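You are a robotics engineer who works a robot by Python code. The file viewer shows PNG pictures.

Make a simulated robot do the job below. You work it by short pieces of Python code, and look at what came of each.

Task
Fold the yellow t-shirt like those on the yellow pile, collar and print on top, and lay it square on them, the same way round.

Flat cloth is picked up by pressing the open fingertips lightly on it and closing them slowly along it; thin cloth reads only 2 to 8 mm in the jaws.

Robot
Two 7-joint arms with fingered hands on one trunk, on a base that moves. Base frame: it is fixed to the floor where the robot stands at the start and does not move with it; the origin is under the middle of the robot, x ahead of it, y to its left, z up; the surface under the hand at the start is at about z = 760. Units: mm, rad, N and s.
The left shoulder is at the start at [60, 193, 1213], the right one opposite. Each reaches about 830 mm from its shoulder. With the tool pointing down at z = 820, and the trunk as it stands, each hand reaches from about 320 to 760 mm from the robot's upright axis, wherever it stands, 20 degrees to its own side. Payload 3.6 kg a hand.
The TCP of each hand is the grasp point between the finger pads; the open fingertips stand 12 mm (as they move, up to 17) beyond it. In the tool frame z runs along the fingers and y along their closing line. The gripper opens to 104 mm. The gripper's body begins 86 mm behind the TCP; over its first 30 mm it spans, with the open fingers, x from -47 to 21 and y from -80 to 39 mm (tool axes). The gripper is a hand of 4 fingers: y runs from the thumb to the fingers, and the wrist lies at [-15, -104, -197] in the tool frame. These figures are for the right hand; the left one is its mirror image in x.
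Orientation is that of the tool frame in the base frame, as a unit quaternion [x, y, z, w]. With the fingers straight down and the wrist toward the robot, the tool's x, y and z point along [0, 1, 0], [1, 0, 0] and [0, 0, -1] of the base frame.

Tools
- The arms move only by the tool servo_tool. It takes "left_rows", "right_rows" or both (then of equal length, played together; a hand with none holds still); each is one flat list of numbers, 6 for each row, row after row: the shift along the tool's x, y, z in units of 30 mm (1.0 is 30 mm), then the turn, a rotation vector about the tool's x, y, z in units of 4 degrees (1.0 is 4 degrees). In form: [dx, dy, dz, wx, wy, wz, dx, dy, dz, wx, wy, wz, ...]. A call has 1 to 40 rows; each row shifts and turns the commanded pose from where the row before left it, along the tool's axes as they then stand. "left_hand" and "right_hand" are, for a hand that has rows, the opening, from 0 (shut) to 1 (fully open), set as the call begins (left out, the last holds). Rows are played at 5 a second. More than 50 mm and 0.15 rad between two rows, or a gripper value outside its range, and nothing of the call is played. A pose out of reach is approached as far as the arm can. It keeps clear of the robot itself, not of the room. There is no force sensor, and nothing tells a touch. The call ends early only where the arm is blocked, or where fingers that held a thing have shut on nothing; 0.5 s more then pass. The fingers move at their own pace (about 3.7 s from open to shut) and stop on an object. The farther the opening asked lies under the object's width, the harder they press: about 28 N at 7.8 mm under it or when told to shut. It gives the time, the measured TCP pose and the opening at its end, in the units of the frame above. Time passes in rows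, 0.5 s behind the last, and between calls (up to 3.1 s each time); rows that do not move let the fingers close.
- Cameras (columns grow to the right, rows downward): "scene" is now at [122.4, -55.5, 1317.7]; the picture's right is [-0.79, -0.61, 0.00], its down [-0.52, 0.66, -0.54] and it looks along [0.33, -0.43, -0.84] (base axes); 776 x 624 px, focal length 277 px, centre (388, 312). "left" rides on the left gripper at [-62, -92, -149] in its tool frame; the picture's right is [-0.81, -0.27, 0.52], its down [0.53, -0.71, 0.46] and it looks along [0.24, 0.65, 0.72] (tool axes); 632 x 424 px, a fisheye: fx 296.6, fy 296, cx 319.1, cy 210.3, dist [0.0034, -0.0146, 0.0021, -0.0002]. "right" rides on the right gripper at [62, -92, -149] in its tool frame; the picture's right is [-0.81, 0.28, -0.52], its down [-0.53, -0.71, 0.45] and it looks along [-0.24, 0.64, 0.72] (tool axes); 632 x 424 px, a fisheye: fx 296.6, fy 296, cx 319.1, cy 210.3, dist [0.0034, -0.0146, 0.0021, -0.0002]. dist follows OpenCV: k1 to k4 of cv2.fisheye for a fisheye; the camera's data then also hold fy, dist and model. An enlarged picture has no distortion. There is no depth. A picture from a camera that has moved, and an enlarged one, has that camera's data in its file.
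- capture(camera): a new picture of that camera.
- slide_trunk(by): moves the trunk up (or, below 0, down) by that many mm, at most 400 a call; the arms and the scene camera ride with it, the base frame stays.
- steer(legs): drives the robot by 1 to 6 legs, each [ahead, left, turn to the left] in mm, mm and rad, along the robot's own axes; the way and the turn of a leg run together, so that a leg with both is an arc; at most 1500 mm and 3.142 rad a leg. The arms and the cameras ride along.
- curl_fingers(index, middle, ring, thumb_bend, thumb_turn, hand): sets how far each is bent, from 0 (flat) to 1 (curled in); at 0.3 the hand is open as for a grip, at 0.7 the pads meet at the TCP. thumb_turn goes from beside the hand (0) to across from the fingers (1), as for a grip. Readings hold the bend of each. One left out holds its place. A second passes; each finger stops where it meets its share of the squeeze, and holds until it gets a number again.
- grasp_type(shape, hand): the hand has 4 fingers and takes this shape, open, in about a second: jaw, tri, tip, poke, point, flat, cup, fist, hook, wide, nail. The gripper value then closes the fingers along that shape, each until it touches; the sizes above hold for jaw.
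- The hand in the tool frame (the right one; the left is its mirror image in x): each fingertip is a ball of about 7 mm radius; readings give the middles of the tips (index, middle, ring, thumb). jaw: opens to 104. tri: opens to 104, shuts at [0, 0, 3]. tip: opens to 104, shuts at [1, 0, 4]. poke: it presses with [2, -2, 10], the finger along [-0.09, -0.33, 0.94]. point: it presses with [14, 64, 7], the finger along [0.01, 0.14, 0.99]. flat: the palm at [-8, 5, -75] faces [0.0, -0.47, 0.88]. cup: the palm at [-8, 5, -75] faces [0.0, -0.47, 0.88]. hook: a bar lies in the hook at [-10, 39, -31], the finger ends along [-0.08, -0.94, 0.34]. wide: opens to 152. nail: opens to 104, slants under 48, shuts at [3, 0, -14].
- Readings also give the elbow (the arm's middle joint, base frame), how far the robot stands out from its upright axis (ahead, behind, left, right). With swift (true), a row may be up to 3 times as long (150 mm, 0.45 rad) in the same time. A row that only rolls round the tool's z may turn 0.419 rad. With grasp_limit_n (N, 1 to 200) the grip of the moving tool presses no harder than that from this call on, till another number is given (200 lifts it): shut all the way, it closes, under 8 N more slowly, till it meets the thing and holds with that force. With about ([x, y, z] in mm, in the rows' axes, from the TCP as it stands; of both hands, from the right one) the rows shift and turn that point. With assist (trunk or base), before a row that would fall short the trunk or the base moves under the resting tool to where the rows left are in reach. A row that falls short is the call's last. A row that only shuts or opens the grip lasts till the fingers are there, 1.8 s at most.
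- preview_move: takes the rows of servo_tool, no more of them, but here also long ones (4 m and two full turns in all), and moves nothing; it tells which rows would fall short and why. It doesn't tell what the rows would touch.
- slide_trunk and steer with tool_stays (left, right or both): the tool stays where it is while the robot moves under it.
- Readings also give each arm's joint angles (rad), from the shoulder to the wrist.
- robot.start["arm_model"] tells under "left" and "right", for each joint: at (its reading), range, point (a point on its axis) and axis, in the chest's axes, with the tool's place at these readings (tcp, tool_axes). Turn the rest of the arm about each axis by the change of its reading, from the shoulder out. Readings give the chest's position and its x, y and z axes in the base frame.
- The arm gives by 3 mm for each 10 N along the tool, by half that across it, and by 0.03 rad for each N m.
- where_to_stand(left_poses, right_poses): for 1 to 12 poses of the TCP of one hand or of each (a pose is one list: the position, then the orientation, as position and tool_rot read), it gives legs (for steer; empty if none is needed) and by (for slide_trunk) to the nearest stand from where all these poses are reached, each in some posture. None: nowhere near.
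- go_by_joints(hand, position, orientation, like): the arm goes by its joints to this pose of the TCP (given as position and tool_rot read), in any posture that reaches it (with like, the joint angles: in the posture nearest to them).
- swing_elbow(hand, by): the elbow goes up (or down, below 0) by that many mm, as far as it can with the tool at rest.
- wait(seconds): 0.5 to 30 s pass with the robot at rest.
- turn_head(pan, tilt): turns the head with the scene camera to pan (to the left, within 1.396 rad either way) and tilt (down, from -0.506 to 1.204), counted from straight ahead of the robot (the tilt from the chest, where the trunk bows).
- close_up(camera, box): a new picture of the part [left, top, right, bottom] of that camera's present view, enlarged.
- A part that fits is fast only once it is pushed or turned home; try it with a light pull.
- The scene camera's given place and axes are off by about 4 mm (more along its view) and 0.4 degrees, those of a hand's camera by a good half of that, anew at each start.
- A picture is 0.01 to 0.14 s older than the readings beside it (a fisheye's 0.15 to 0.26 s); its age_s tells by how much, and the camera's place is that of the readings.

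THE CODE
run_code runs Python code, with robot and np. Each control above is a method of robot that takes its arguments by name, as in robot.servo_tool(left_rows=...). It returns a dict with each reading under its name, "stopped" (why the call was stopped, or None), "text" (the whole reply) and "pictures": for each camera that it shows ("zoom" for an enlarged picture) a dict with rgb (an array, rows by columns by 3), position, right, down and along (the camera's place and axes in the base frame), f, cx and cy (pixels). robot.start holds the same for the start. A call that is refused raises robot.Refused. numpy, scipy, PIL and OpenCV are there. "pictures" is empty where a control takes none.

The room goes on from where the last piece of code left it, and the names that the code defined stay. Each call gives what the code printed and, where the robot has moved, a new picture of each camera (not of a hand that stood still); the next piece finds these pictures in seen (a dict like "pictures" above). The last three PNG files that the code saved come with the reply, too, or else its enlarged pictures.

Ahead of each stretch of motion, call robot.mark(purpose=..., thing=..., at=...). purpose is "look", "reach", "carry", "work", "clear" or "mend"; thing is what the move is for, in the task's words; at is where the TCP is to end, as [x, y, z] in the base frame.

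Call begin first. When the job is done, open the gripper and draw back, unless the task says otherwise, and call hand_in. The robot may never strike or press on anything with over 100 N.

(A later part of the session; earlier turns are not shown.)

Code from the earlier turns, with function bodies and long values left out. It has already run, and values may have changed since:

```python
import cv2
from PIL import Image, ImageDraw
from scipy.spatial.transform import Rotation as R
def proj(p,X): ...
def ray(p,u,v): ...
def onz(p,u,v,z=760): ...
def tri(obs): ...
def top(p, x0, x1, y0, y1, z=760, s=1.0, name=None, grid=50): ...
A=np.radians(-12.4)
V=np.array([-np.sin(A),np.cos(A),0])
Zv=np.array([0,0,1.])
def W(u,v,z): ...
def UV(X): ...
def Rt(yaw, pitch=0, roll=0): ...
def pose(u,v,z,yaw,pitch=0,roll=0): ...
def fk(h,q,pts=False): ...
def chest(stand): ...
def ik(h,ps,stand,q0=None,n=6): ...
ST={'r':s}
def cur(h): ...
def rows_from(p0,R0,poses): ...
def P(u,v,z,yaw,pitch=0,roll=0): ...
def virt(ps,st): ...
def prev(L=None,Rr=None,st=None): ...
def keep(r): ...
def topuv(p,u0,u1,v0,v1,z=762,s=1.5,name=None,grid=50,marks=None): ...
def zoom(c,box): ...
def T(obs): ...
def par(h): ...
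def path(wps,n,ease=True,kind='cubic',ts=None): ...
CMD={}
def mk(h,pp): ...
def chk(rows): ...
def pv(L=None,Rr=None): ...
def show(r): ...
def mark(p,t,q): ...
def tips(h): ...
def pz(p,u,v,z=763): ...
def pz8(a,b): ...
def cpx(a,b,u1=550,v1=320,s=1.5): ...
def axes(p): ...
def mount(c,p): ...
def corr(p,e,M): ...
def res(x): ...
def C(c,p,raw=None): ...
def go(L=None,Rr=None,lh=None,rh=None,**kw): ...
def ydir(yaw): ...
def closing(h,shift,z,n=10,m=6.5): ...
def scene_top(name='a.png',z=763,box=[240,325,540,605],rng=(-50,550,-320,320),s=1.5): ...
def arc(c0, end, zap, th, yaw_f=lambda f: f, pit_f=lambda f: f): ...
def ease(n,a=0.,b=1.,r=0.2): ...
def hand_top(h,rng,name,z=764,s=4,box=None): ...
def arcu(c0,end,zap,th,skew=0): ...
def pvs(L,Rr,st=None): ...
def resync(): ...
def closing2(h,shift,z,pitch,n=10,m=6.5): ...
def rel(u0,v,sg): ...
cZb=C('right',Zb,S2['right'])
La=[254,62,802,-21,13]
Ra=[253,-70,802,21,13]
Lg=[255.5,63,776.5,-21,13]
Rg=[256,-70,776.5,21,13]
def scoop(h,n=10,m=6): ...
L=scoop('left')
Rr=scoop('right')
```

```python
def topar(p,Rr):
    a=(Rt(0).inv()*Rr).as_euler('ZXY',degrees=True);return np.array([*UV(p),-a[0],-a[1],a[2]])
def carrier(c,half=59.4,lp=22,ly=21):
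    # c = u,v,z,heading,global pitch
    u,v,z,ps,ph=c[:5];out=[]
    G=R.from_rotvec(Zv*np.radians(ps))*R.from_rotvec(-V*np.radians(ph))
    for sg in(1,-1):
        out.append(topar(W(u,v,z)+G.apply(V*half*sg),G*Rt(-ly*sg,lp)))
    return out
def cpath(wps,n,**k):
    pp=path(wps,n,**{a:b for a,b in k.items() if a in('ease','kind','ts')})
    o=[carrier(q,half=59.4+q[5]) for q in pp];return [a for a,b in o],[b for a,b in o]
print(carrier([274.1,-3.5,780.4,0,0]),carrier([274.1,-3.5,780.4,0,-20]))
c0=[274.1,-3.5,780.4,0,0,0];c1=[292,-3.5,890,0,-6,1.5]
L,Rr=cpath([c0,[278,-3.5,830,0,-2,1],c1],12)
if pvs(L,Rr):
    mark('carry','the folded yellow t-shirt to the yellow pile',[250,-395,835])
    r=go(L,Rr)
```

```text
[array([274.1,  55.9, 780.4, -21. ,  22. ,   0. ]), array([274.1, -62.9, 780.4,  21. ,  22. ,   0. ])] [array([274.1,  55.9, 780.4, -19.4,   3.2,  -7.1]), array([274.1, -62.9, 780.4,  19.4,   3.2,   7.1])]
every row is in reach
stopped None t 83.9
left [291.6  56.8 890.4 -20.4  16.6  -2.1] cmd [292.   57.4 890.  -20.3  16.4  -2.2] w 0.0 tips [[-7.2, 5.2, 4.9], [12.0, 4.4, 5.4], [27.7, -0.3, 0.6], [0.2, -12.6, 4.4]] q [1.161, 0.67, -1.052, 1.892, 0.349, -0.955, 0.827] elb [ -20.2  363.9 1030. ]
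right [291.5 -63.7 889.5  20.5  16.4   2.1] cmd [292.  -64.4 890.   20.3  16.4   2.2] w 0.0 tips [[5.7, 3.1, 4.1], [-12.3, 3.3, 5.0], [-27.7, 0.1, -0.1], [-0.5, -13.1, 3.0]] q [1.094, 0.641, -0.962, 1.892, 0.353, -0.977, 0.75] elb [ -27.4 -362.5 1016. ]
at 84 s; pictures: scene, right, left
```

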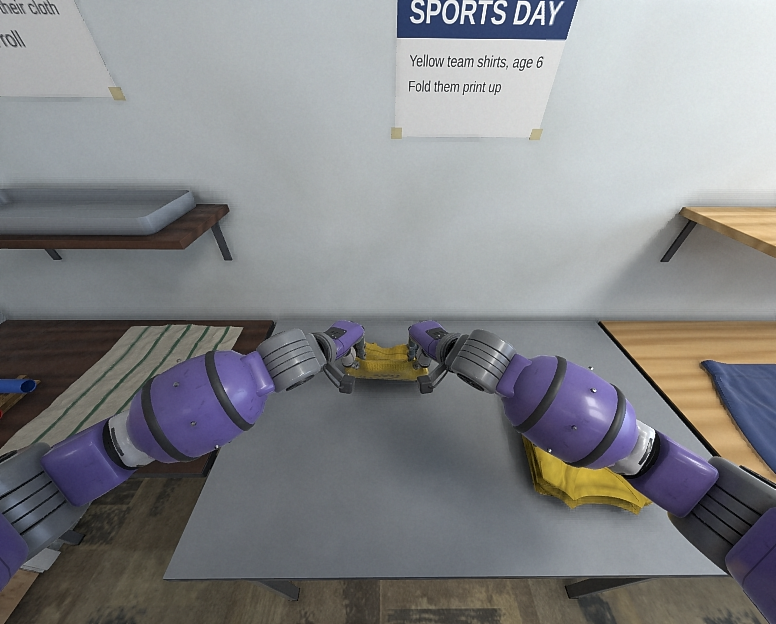

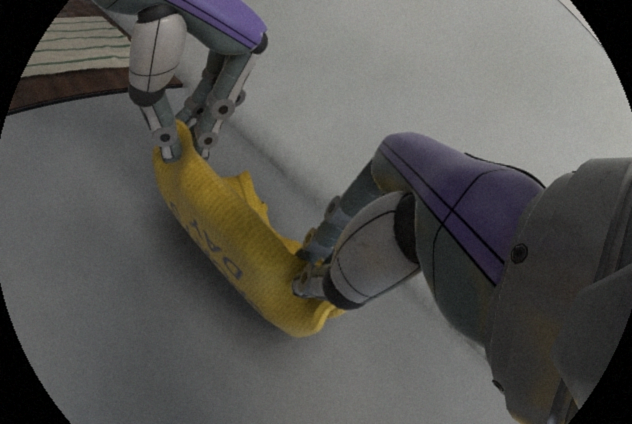

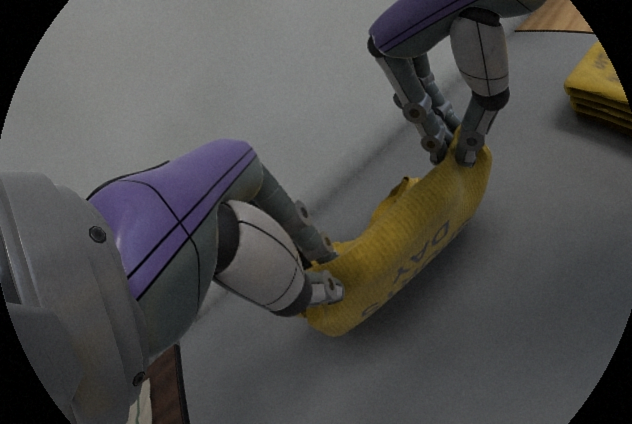

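```python
c2=[305,-3.5,1075,0,-20,1.5]
L,Rr=cpath([c1,[308,-3.5,985,0,-13,1.5],c2],14)
if pvs(L,Rr):
    r=go(L,Rr)
    Zs=zoom('scene',[320,270,460,420])
```

```text
every row is in reach
stopped None t 87.2
left [ 303.7   56.5 1075.5  -19.5    3.4   -7. ] cmd [ 305.    57.4 1075.   -19.4    3.2   -7.1] w 0.0 tips [[-7.2, 5.2, 4.9], [12.2, 3.4, 5.4], [27.7, -0.3, 0.6], [0.2, -12.6, 4.4]] q [1.628, 0.579, -0.913, 1.796, 0.981, -1.44, 0.684] elb [  56.3  341.9 1132. ]
right [ 304.2  -63.7 1074.6   19.6    3.2    6.9] cmd [ 305.   -64.4 1075.    19.4    3.2    7.1] w 0.0 tips [[5.9, 2.3, 4.0], [-11.8, 1.6, 5.3], [-27.7, 0.1, -0.1], [-0.5, -13.1, 3.0]] q [1.585, 0.552, -0.848, 1.791, 0.951, -1.484, 0.649] elb [  56.7 -339.9 1121. ]
at 88 s; pictures: scene, right, left, 178_zoom.png
```

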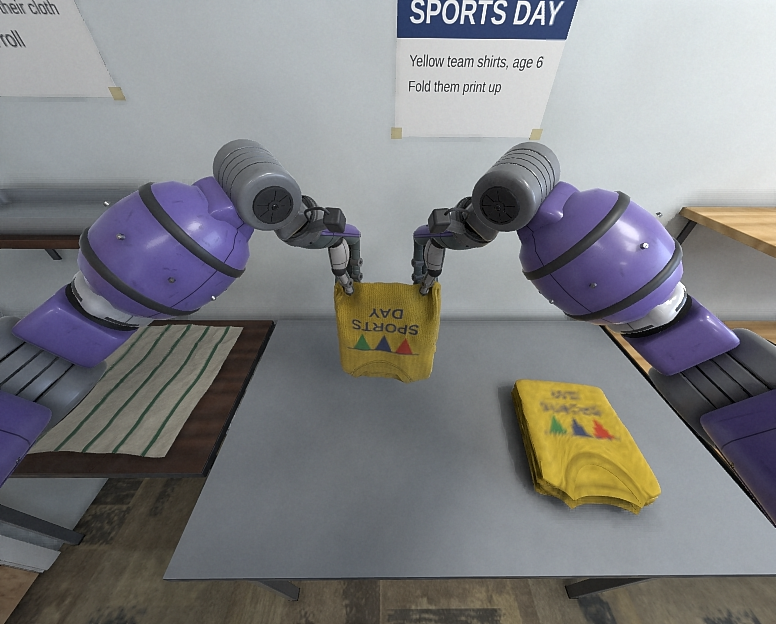

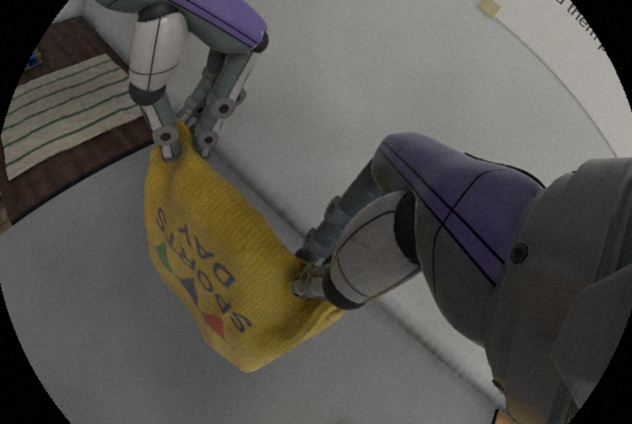

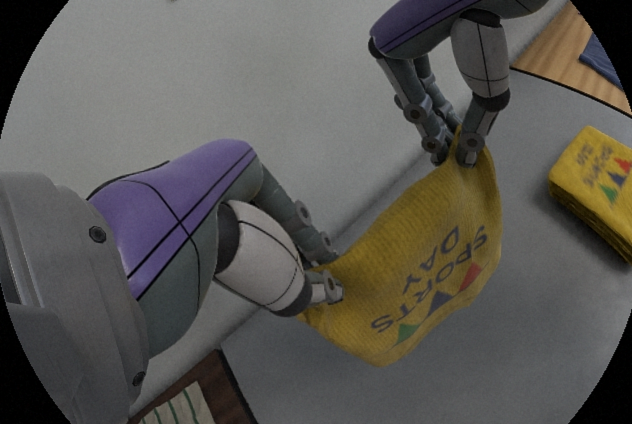

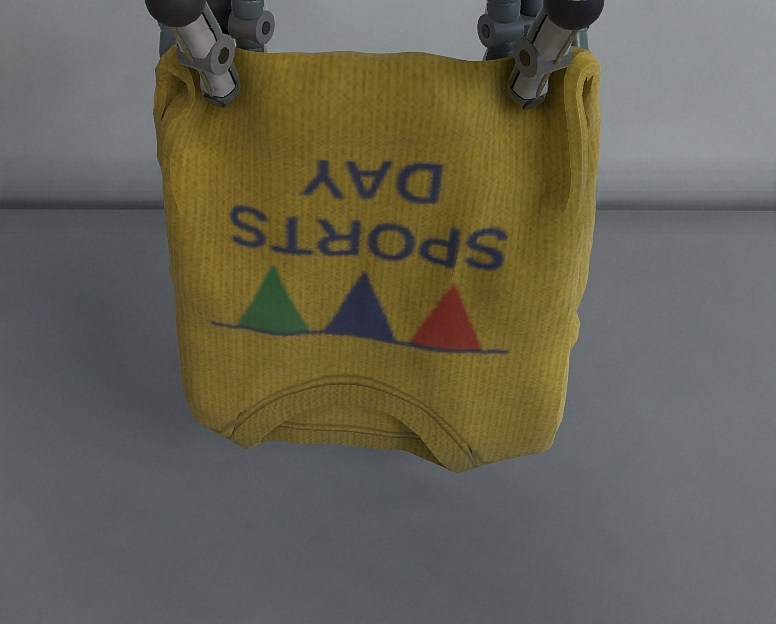

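```python
raw=seen['scene'];cz=C('scene',Zs,raw)
for uv in[(246,447),(460,472),(192,420),(554,448),(272,265),(455,283)]:
    print(uv,[UV(onz(cz,*uv,z)).round().tolist() for z in(840,860,880,950)])
PH=-5.7
def pl(a,b=0): # along pile axis from its far edge middle (a<0 toward robot), b to the left
    c,s_=np.cos(np.radians(PH)),np.sin(np.radians(PH));return [288.5+a*c-b*s_,-397+a*s_+b*c]
wp=[pl(-230)+[1075,PH,-25,1.5],pl(-215)+[1040,PH,-30,1.5],pl(-120)+[1000,PH,-40,1.5],pl(-50)+[910,PH,-48,1.5],pl(-25)+[845,PH,-50,1.5]]
o=[carrier(q,half=60.9) for q in wp]
for su in(-385,-360,-340):
    st=(su,-397+(288.5-su)*np.tan(np.radians(5.7)),PH);print(st)
    pvs([a for a,b in o],[b for a,b in o],st)
```

```text
(246, 447) [[278.0, 65.0, 840.0], [263.0, 63.0, 860.0], [248.0, 60.0, 880.0], [196.0, 50.0, 950.0]]
(460, 472) [[263.0, -48.0, 840.0], [249.0, -47.0, 860.0], [234.0, -45.0, 880.0], [184.0, -39.0, 950.0]]
(192, 420) [[296.0, 96.0, 840.0], [280.0, 92.0, 860.0], [265.0, 89.0, 880.0], [210.0, 75.0, 950.0]]
(554, 448) [[279.0, -100.0, 840.0], [264.0, -96.0, 860.0], [249.0, -92.0, 880.0], [196.0, -79.0, 950.0]]
(272, 265) [[418.0, 62.0, 840.0], [397.0, 59.0, 860.0], [377.0, 56.0, 880.0], [305.0, 48.0, 950.0]]
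(455, 283) [[403.0, -53.0, 840.0], [383.0, -51.0, 860.0], [363.0, -49.0, 880.0], [293.0, -42.0, 950.0]]
(-385, np.float64(-329.7757630109569), -5.7)
left hand would fall short: row 5 (row 5: the arm is stretched; short by 26.0 mm and 0.017 rad; the last pose is in reach with the trunk moved by -50.0 mm; with assist the robot looks for a place from which the rows are in reach)
right hand would fall short: row 5 (row 5: the arm is stretched; short by 28.0 mm and 0.017 rad; the last pose is in reach with the trunk moved by -50.0 mm; with assist the robot looks for a place from which the rows are in reach)
(-360, np.float64(-332.2710947477439), -5.7)
every row is in reach
(-340, np.float64(-334.26736013717357), -5.7)
every row is in reach
at 88 s; pictures: scene
```

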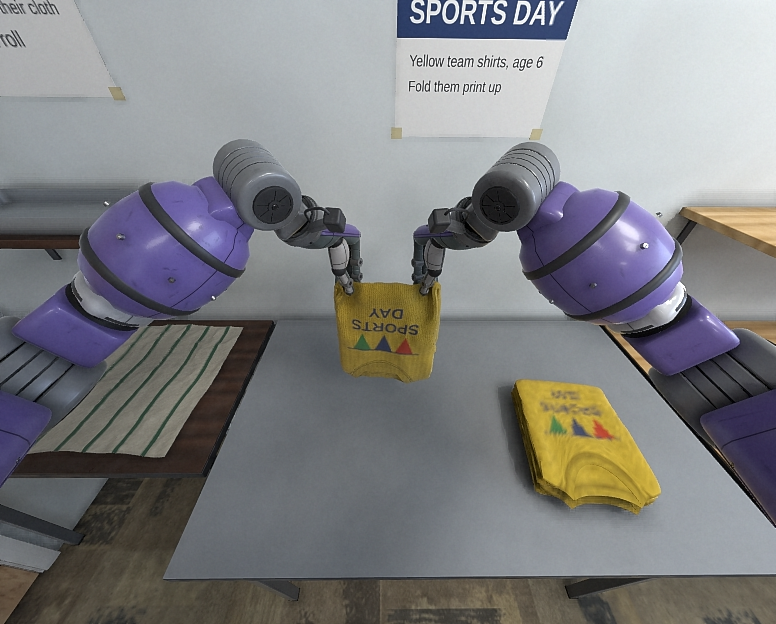

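```python
x,y,hd=ST['r']['robot x, y, heading']
su=-352;tg=W(su,-397+(288.5-su)*np.tan(np.radians(5.7)),0);turn=A+np.radians(PH)-hd
d=R.from_euler('z',-(hd+turn/2)).apply(tg-[x,y,0]);print(d,turn)
old=(x,y,hd);oldc={h:P(*CMD[h]) for h in CMD};oldm={h:cur(h) for h in CMD}
r=keep(robot.steer(legs=[[float(d[0]),float(d[1]),float(turn)]]))
x,y,hd=r['robot x, y, heading'];print(r['stopped'],UV([x,y,0]),np.degrees(hd-A))
print(par('left'),par('right'))
t=robot.preview_move(left_rows=[0]*6,right_rows=[0]*6)['text'];print(t)
for h in('left','right'):
    p,Rr_=cur(h);print([ (p+Rr_.apply(t)).round(1).tolist() for t in ST['r'][h+'_fingertips']])
```

```text
[ -66.8 -333.4    0. ] -0.10090459461097365
None [-352.2 -336.6    0. ] -5.705466326134014
[ 222.7 -333.4 1075.3  -25.3    3.6   -7. ] [ 210.2 -453.6 1074.5   13.8    3.2    6.9]
every row is in reach
left fingertips at the last pose, as now bent (base frame): [[449.0, -715.0, 1072.0], [460.0, -700.0, 1069.0], [467.0, -684.0, 1072.0], [439.0, -699.0, 1071.0]]
right fingertips at the last pose, as now bent (base frame): [[414.0, -814.0, 1071.0], [414.0, -832.0, 1068.0], [412.0, -848.0, 1071.0], [399.0, -821.0, 1070.0]]
[[449.1, -715.7, 1071.6], [459.5, -699.5, 1068.7], [466.2, -684.5, 1071.3], [439.6, -698.9, 1070.1]]
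[[413.8, -814.6, 1071.4], [413.7, -832.0, 1067.9], [412.4, -848.5, 1071.3], [398.6, -821.4, 1070.7]]
at 92 s; pictures: scene, right, left
```

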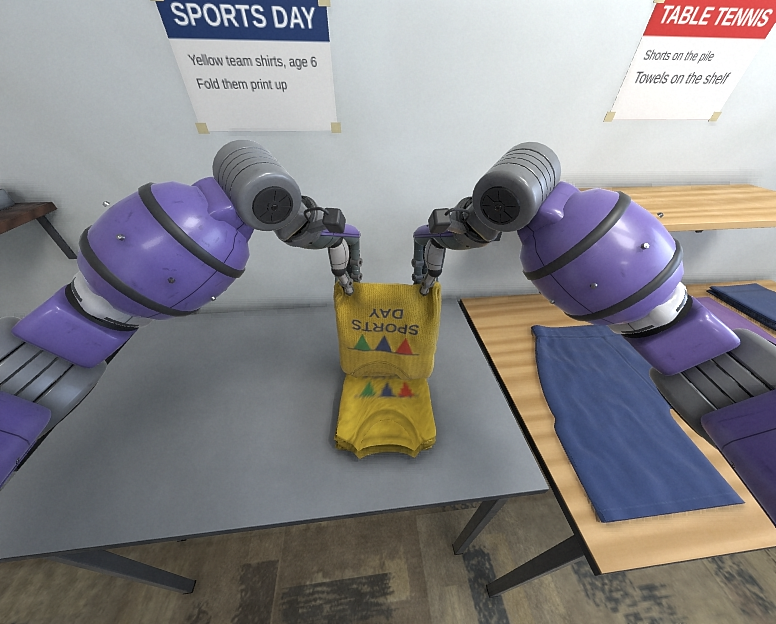

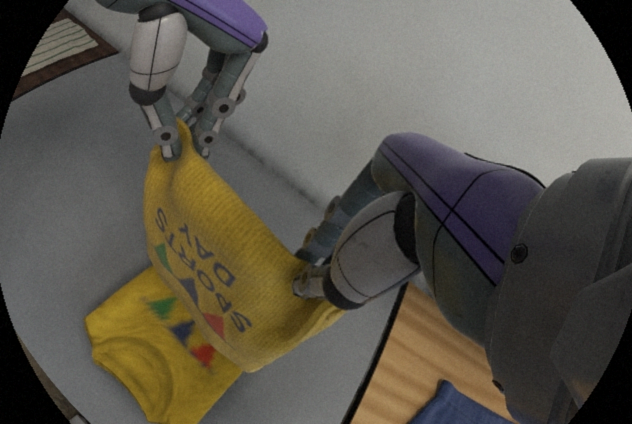

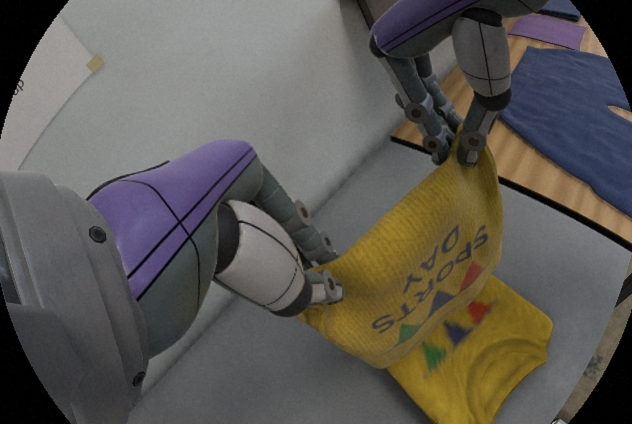

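```python
def topab(p,a0,a1,b0,b1,z,s=2.2,name=None,grid=20,lines=None):
    H=int((a1-a0)*s);Wd=int((b1-b0)*s)
    o=W(*pl(0),z);ea=W(*pl(1),z)-o;eb=W(*pl(0,1),z)-o
    X=o+(a1-np.arange(H)/s)[:,None,None]*ea+(b1-np.arange(Wd)/s)[None,:,None]*eb
    uv=proj(p,X).astype(np.float32)
    I=Image.fromarray(cv2.remap(np.ascontiguousarray(p['rgb']),uv[...,0],uv[...,1],cv2.INTER_CUBIC));D=ImageDraw.Draw(I,'RGBA')
    for x in range(int(np.ceil(a0/grid))*grid,int(a1),grid):
        D.line([(0,(a1-x)*s),(Wd,(a1-x)*s)],fill=(0,255,255,50));D.text((2,(a1-x)*s),str(x),fill=(255,255,255))
    for y in range(int(np.ceil(b0/grid))*grid,int(b1),grid):
        D.line([((b1-y)*s,0),((b1-y)*s,H)],fill=(0,255,255,50));D.text(((b1-y)*s+2,2),str(y),fill=(255,255,255))
    if lines is not None: D.line([((b1-b)*s,(a1-a)*s) for a,b in lines],fill=(255,0,0,200))
    if name:I.save(name)
    return I
def cam(c,box):
    raw=robot.capture(camera=c)['pictures'][c];return C(c,zoom(c,box),raw)
S6=dict(seen)
z1=cam('scene',[310,330,470,480]);z2=cam('right',[60,230,270,424]);z3=cam('left',[370,240,580,424])
ims=[topab(z,-280,30,-130,130,810,s=1.6) for z in(z1,z2,z3,cZb)]
I=Image.new('RGB',(416*2,496*2))
for i,m in enumerate(ims): I.paste(m,(416*(i%2),496*(i//2)))
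I.save('a.png')
resync()
def toab(q):
    c,s_=np.cos(np.radians(PH)),np.sin(np.radians(PH));du,dv=q[0]-288.5,q[1]+397;return np.array([du*c+dv*s_,-du*s_+dv*c])
mid=(CMD['left'][:3]+CMD['right'][:3])/2;print(mid,toab(mid))
```

```text
[ 216.4 -393.5 1074.9] [-72.   -3.7]
at 92 s; pictures: a.png
```

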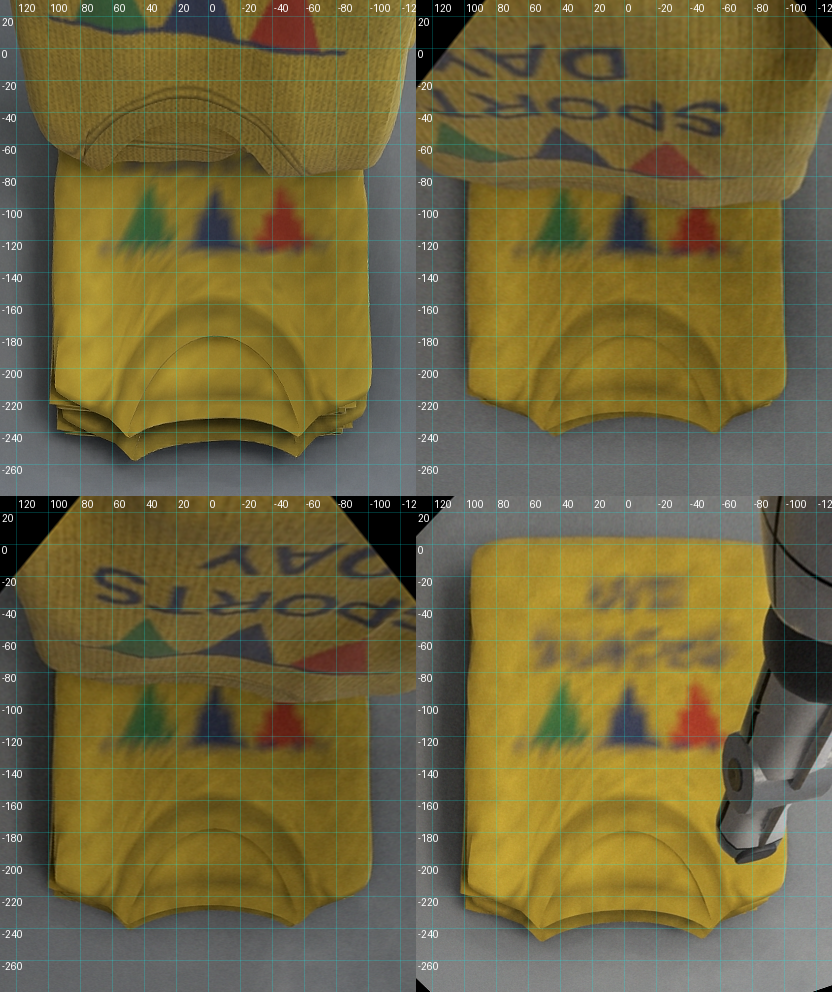

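```python
def cw(a,z,ph,b=-3): return pl(a,b)+[z,PH,ph,1.5]
c3=[*mid,PH,-20,1.5]
LA,RA=cpath([c3,cw(-190,1072,-26),cw(-268,1052,-33),cw(-288,1022,-36)],16,kind='p')
LB,RB=cpath([cw(-288,1022,-36),cw(-235,1012,-38),cw(-170,992,-41),cw(-110,952,-45)],18)
LC,RC=cpath([cw(-110,952,-45),cw(-60,895,-48),cw(-18,842,-50)],6)
for h,q in zip(('left','right'),carrier(c3,half=60.9)): print(q-CMD[h])
print(chk(mk('left',LA+LB)))
ok=pvs(LA+LB+LC,RA+RB+RC)
if ok:
    mark('carry','the folded yellow t-shirt onto the yellow pile',cw(-14,838,-50))
    r=go(LA+LB,RA+RB)
    z1=cam('scene',[310,340,470,490]);Image.fromarray(z1['rgb']).save('a.png');topab(z1,-280,30,-130,130,825,name='b.png')
```

```text
[-0.2  0.5 -0.4  0.1 -0.4 -0. ]
[ 0.2 -0.5  0.4 -0.   0.   0.1]
(np.float64(18.1), np.float64(0.027))
every row is in reach
stopped None t 99.5
left [ 184.5 -328.3  952.4  -26.7  -20.5  -15.8] cmd [ 184.8 -328.5  952.   -26.5  -20.3  -15.7] w 0.0 tips [[-7.2, 5.2, 4.9], [12.2, 3.4, 5.4], [27.7, -0.3, 0.6], [0.2, -12.6, 4.4]] q [1.485, 0.506, -0.96, 1.543, 1.166, -1.503, 0.604] elb [  -2.1  -44.7 1090. ]
right [ 172.8 -449.   952.3   15.   -20.    15.5] cmd [ 172.7 -449.7  952.    15.1  -20.3   15.7] w 0.0 tips [[5.9, 2.3, 4.0], [-11.8, 1.6, 5.3], [-27.7, 0.1, -0.1], [-0.5, -13.1, 3.0]] q [1.475, 0.504, -0.946, 1.55, 1.15, -1.51, 0.6] elb [ -68.5 -688.  1087. ]
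at 101 s; pictures: scene, right, left, a.png, b.png
```

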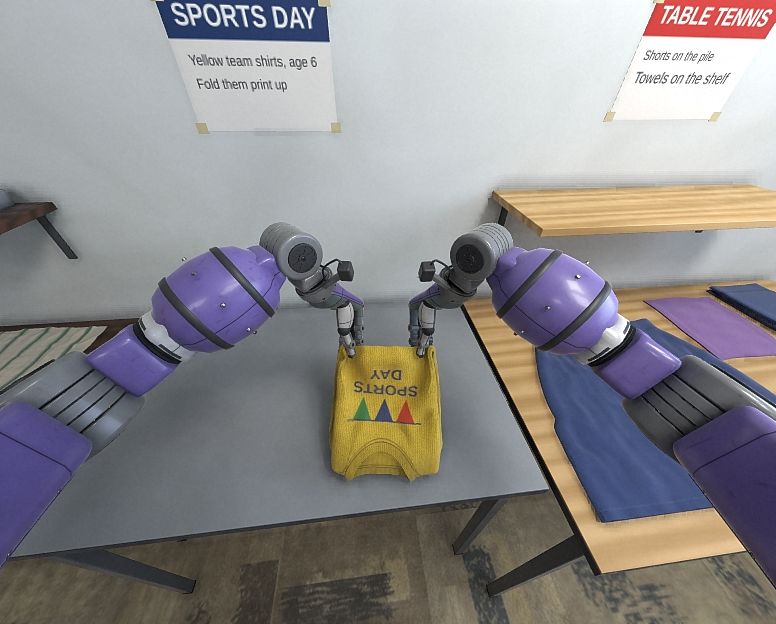

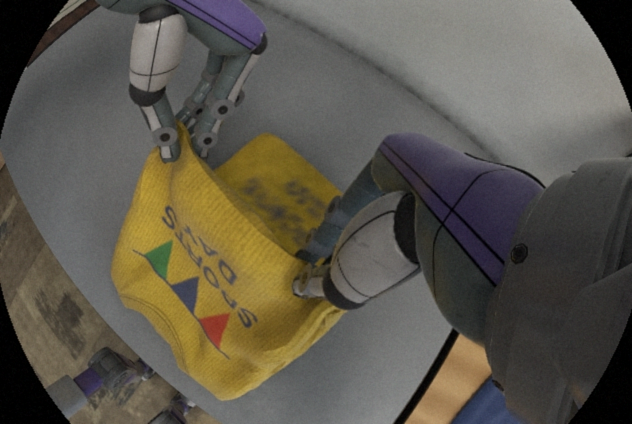

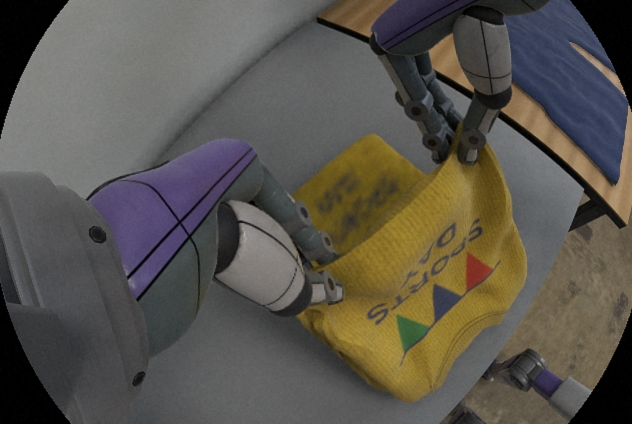

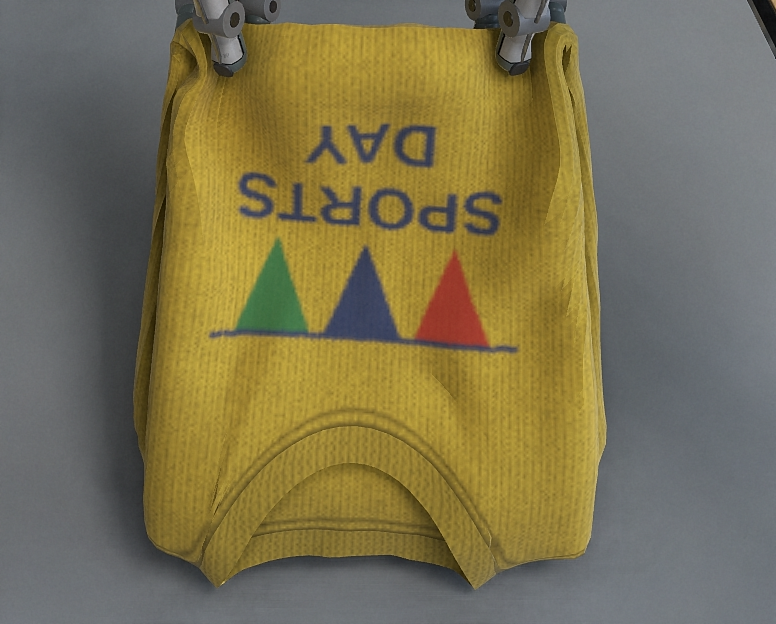

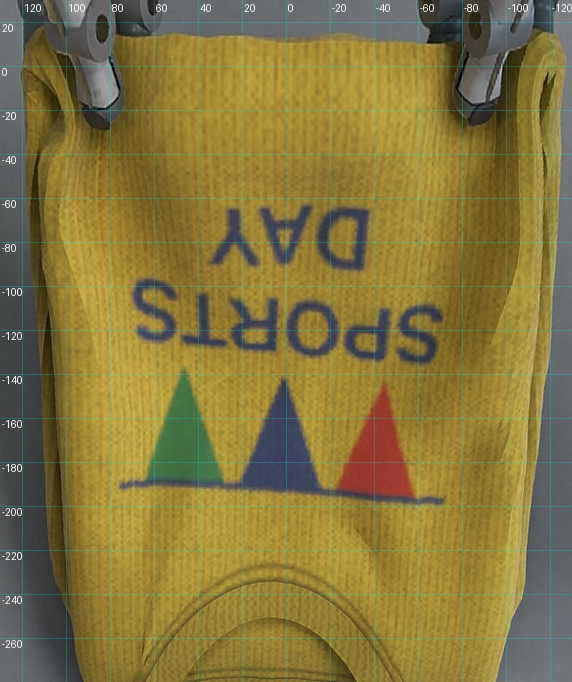

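```python
z2=cam('right',[90,110,380,410]);z3=cam('left',[260,110,550,410])
Image.fromarray(z2['rgb']).save('a.png');Image.fromarray(z3['rgb']).save('b.png')
ims=[topab(z,-150,40,-130,130,810,s=1.8) for z in(z2,z3)]
I=Image.new('RGB',(468*2,342))
for i,m in enumerate(ims): I.paste(m,(468*i,0))
I.save('c.png')
```

```text
at 107 s; pictures: a.png, b.png, c.png
```

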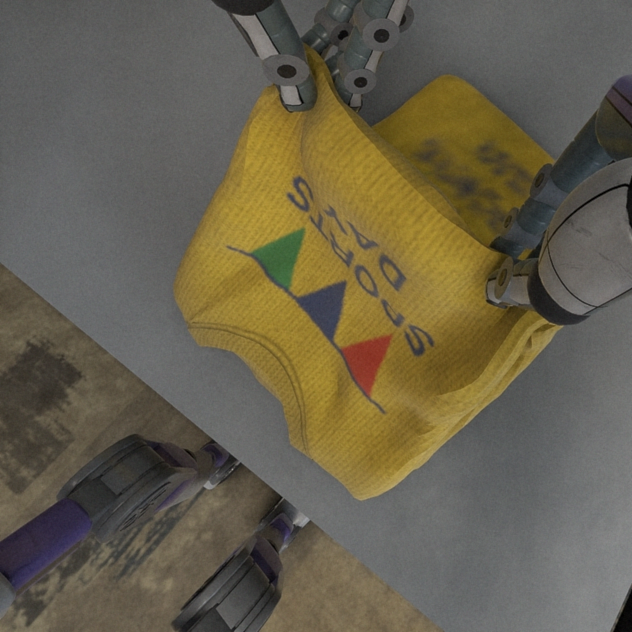

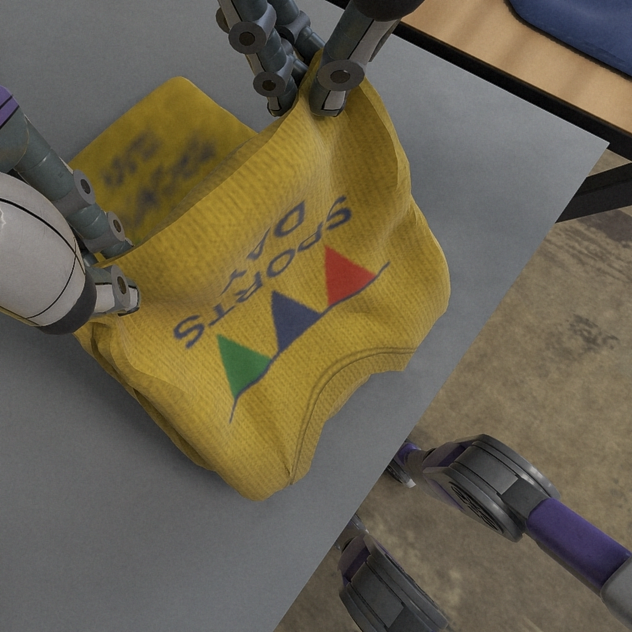

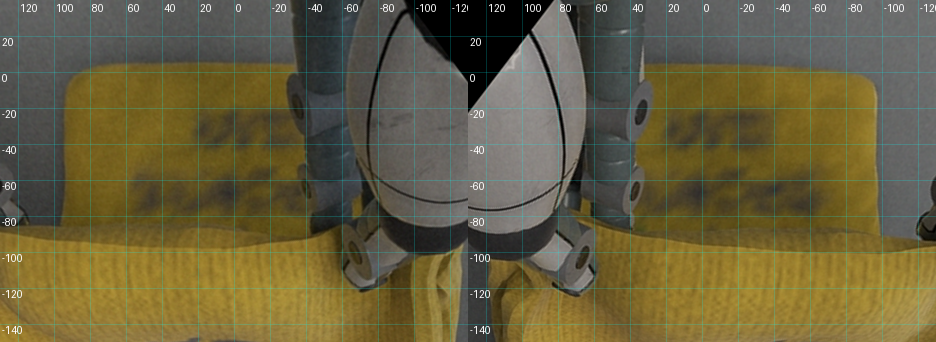

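```python
def Tab(obs):
    X,e=T(obs);return np.r_[toab(X),X[2]],e
print('green',*Tab([(z1,277,236),(z2,304,229),(z3,218,334)]))
print('blue',*Tab([(z1,366,244),(z2,347,281),(z3,272,291)]))
print('red',*Tab([(z1,455,249),(z2,393,333),(z3,326,245)]))
print('lineL',*Tab([(z1,210,335),(z2,227,246),(z3,230,424)]))
print('lineR',*Tab([(z1,518,350),(z2,385,412),(z3,389,262)]))
print('neck',*Tab([(z1,350,410),(z2,267,352),(z3,333,375)]))
for uv in[(221,589),(477,590),(150,545),(590,550),(137,435),(605,440)]:
    print(uv,[toab(UV(onz(z1,*uv,z))).round().tolist() for z in(780,800,820,840)])
```

```text
green [-169.5   41.5  875.7] [0.7 0.3 0.8]
blue [-173.3    0.8  875.1] [0.2 0.1 0.1]
red [-176.   -40.4  876. ] [0.3 0.7 0.4]
lineL [-208.7   70.9  858. ] [0.5 0.7 0.3]
lineR [-211.7  -68.1  850.5] [0.5 0.6 0.2]
neck [-234.9    7.6  843.4] [1.1 2.3 2.2]
(221, 589) [[-285.0, 64.0], [-292.0, 62.0], [-299.0, 59.0], [-306.0, 57.0]]
(477, 590) [[-286.0, -49.0], [-293.0, -48.0], [-299.0, -46.0], [-306.0, -44.0]]
(150, 545) [[-268.0, 98.0], [-275.0, 94.0], [-282.0, 91.0], [-290.0, 87.0]]
(590, 550) [[-269.0, -102.0], [-277.0, -98.0], [-284.0, -95.0], [-291.0, -91.0]]
(137, 435) [[-218.0, 112.0], [-227.0, 108.0], [-236.0, 104.0], [-246.0, 100.0]]
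(605, 440) [[-220.0, -116.0], [-229.0, -112.0], [-238.0, -108.0], [-247.0, -104.0]]
at 107 s; pictures: none, as the robot has not moved
```

```python
LC,RC=cpath([cw(-110,952,-45),cw(-62,905,-48),cw(-24,850,-50)],14)
if pvs(LC,RC):
    r=go(LC,RC)
    z1=cam('scene',[310,330,470,480]);Image.fromarray(z1['rgb']).save('a.png');topab(z1,-290,40,-130,130,830,name='b.png',lines=[(3,96),(3,-98),(-217,-101),(-241,-56),(-241,50),(-217,96),(3,96)])
```

```text
every row is in reach
stopped None t 114.0
left [ 269.9 -336.9  850.2  -27.3  -24.8  -17.8] cmd [ 270.4 -337.   850.   -27.2  -25.   -17.6] w 0.0 tips [[-7.2, 5.2, 4.9], [12.2, 3.4, 5.4], [27.7, -0.3, 0.6], [0.2, -12.6, 4.4]] q [1.569, 0.141, -0.974, 0.593, 1.175, -1.276, 0.086] elb [  20.9 -158.4 1100. ]
right [ 258.7 -457.5  850.1   15.9  -24.6   17.3] cmd [ 258.3 -458.2  850.    15.8  -25.    17.6] w 0.0 tips [[5.9, 2.3, 4.0], [-11.8, 1.6, 5.3], [-27.7, 0.1, -0.1], [-0.6, -14.4, 4.3]] q [1.567, 0.138, -0.963, 0.593, 1.157, -1.276, 0.08] elb [ -21.2 -581.3 1100. ]
at 115 s; pictures: scene, right, left, a.png, b.png
```

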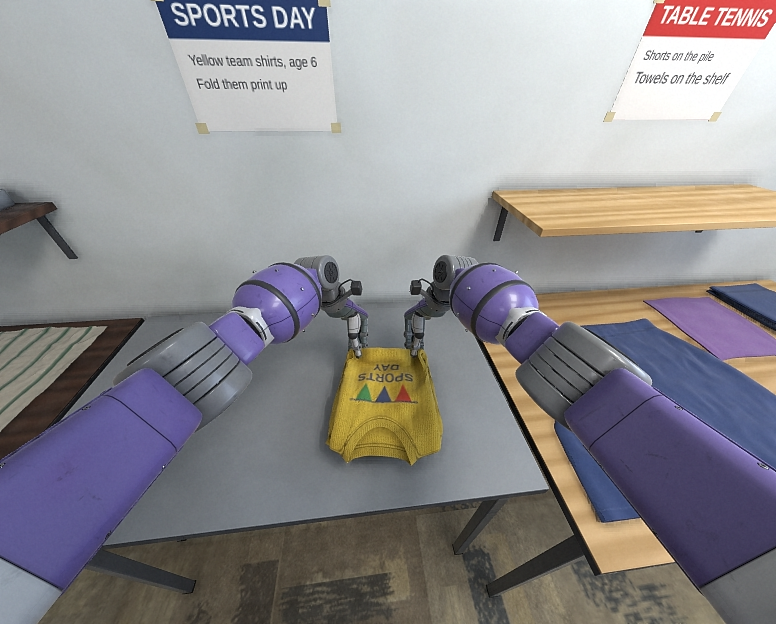

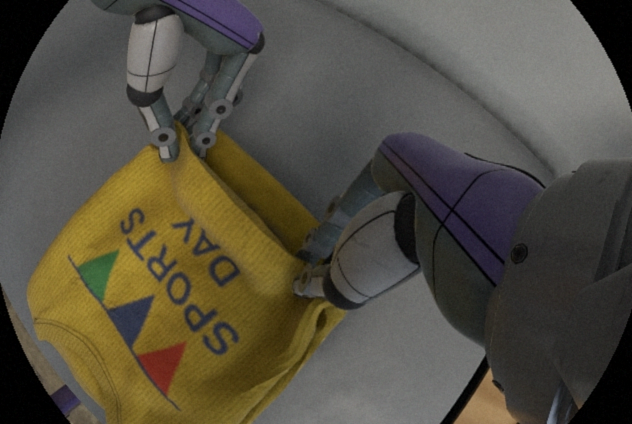

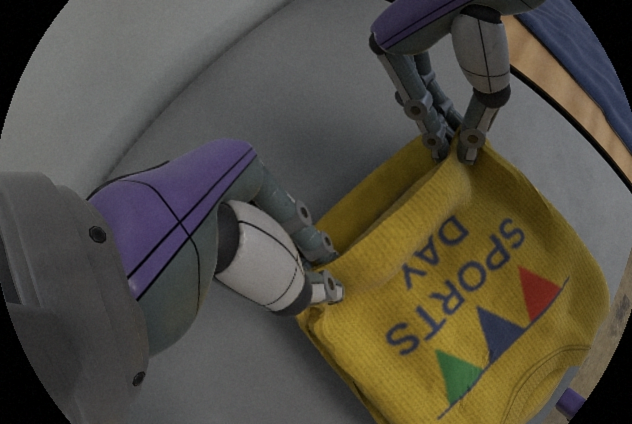

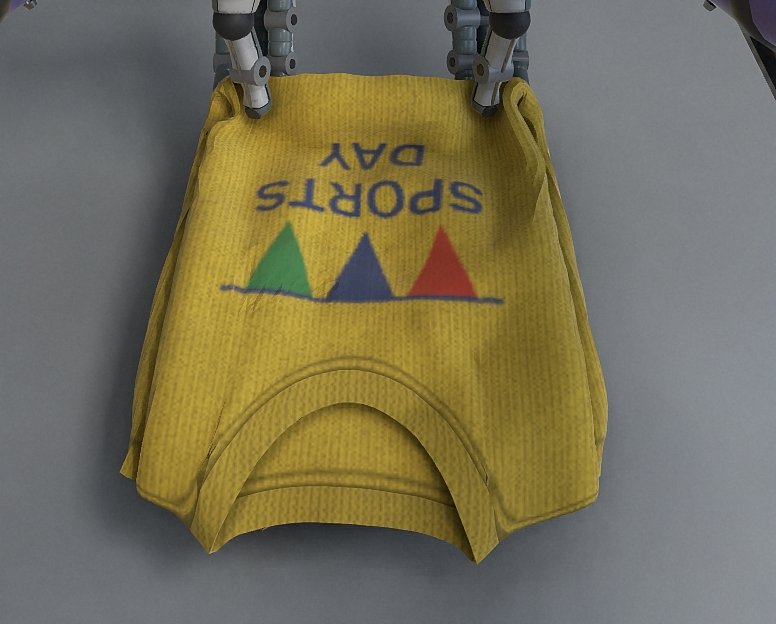

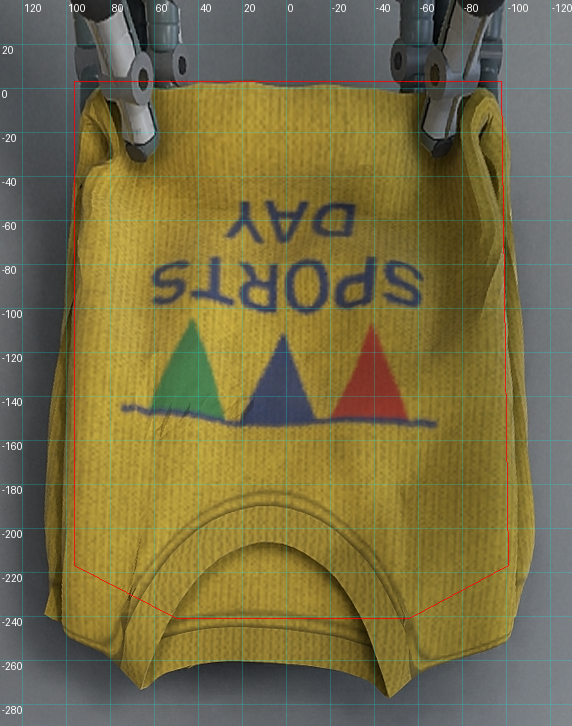

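```python
print(CMD,ST['r']['time_s'])
z1=cam('scene',[310,330,470,480]);z2=cam('right',[20,110,350,424]);z3=cam('left',[280,110,620,424])
Image.fromarray(z2['rgb']).save('a.png');Image.fromarray(z3['rgb']).save('b.png')
ims=[topab(z,-120,40,-130,130,zz,s=1.8) for zz in(808,850) for z in(z2,z3)]
I=Image.new('RGB',(468*2,288*2))
for i,m in enumerate(ims): I.paste(m,(468*(i%2),288*(i//2)))
I.save('c.png')
for h in('left','right'): print([np.r_[toab(t),t[2]].round(1).tolist() for t in tips(h)])
```

```text
{'left': array([ 270.4, -337. ,  850. ,  -27.2,  -25. ,  -17.6]), 'right': array([ 258.3, -458.2,  850. ,   15.8,  -25. ,   17.6])} 114.0
[[-24.1, 48.8, 845.8], [-21.4, 67.5, 840.7], [-18.6, 83.8, 842.1], [-37.2, 61.8, 851.6]]
[[-25.0, -56.4, 847.3], [-22.0, -73.0, 841.6], [-17.0, -89.0, 842.7], [-37.7, -68.0, 852.2]]
at 122 s; pictures: a.png, b.png, c.png
```

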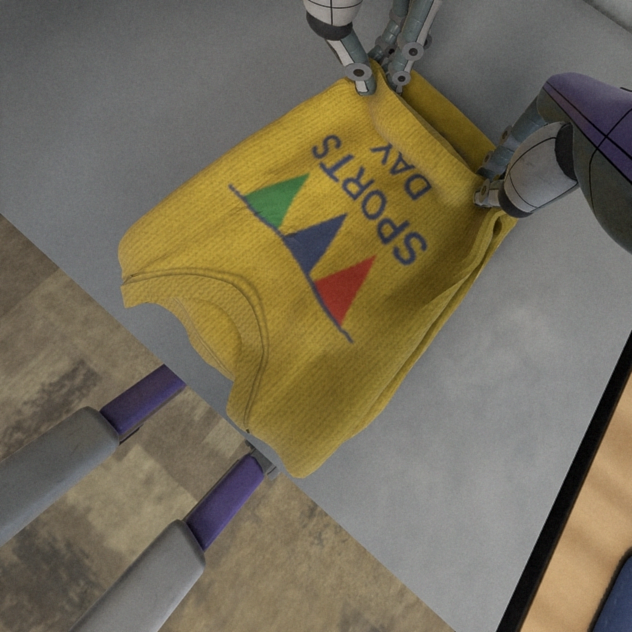

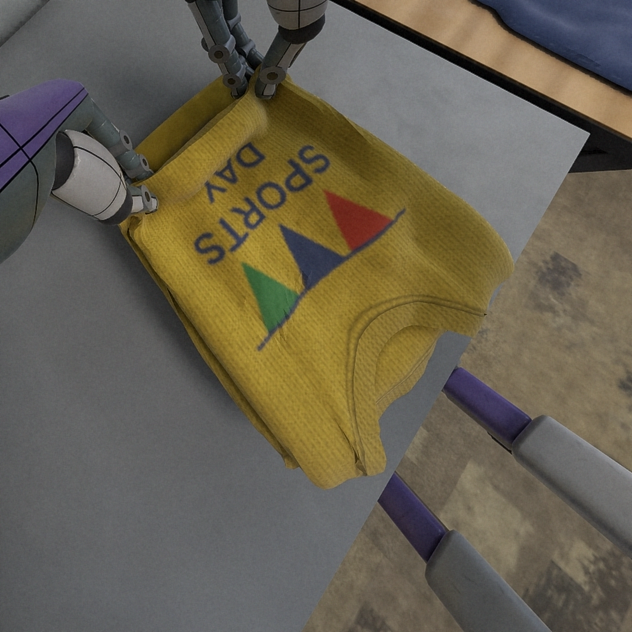

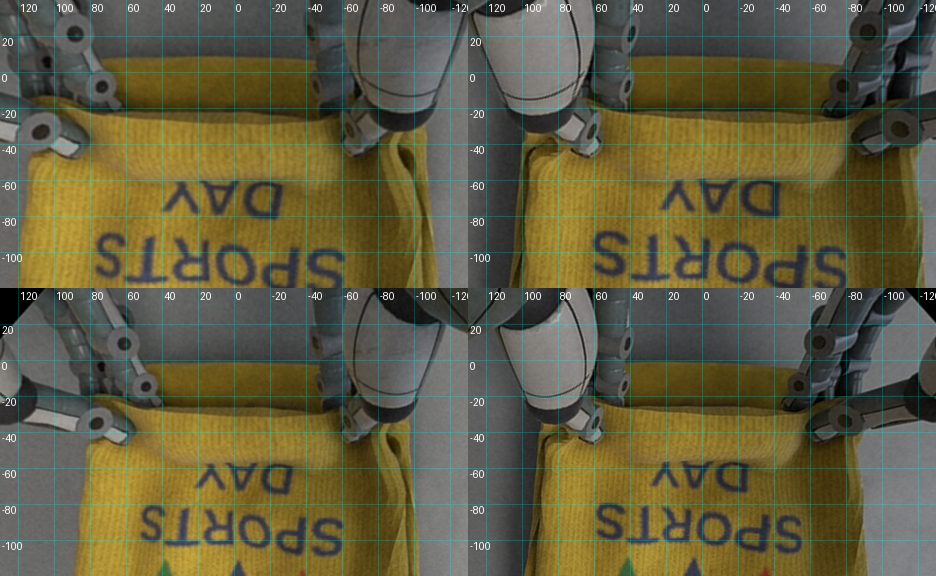

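```python
LC,RC=cpath([cw(-24,850,-50),cw(-8,847,-45,-3.5),cw(-1,838,-41,-4)],8)
if pvs(LC,RC):
    r=go(LC,RC)
    OUT=[(3,96),(3,-98),(-217,-101),(-241,-56),(-241,50),(-217,96),(3,96)]
    z1=cam('scene',[310,330,470,480]);topab(z1,-290,40,-130,130,830,name='b.png',lines=OUT)
    z2=cam('right',[20,110,350,424]);z3=cam('left',[280,110,620,424])
    ims=[topab(z,-280,40,-130,130,825,s=1.8,lines=OUT) for z in(z2,z3)]
    I=Image.new('RGB',(468*2,576))
    for i,m in enumerate(ims): I.paste(m,(468*i,0))
    I.save('c.png')
```

```text
every row is in reach
stopped None t 128.8
left [ 292.6 -339.9  837.9  -25.9  -16.4  -14.4] cmd [ 293.2 -340.3  838.   -26.   -16.6  -14.2] w 0.0 tips [[-7.2, 5.2, 4.9], [12.2, 3.4, 5.4], [27.7, -0.3, 0.6], [-0.8, -13.4, 4.5]] q [1.518, 0.176, -0.979, 0.686, 1.11, -1.124, 0.103] elb [  15.4 -147.3 1086. ]
right [ 280.8 -461.5  837.5   14.7  -16.6   14.1] cmd [ 281.1 -461.5  838.    14.6  -16.6   14.2] w 0.0 tips [[5.9, 2.3, 4.0], [-11.8, 1.6, 5.3], [-27.7, 0.1, -0.1], [-0.4, -12.6, 4.2]] q [1.52, 0.173, -0.965, 0.672, 1.1, -1.131, 0.084] elb [ -29.3 -591.3 1086. ]
at 129 s; pictures: scene, right, left, b.png, c.png
```

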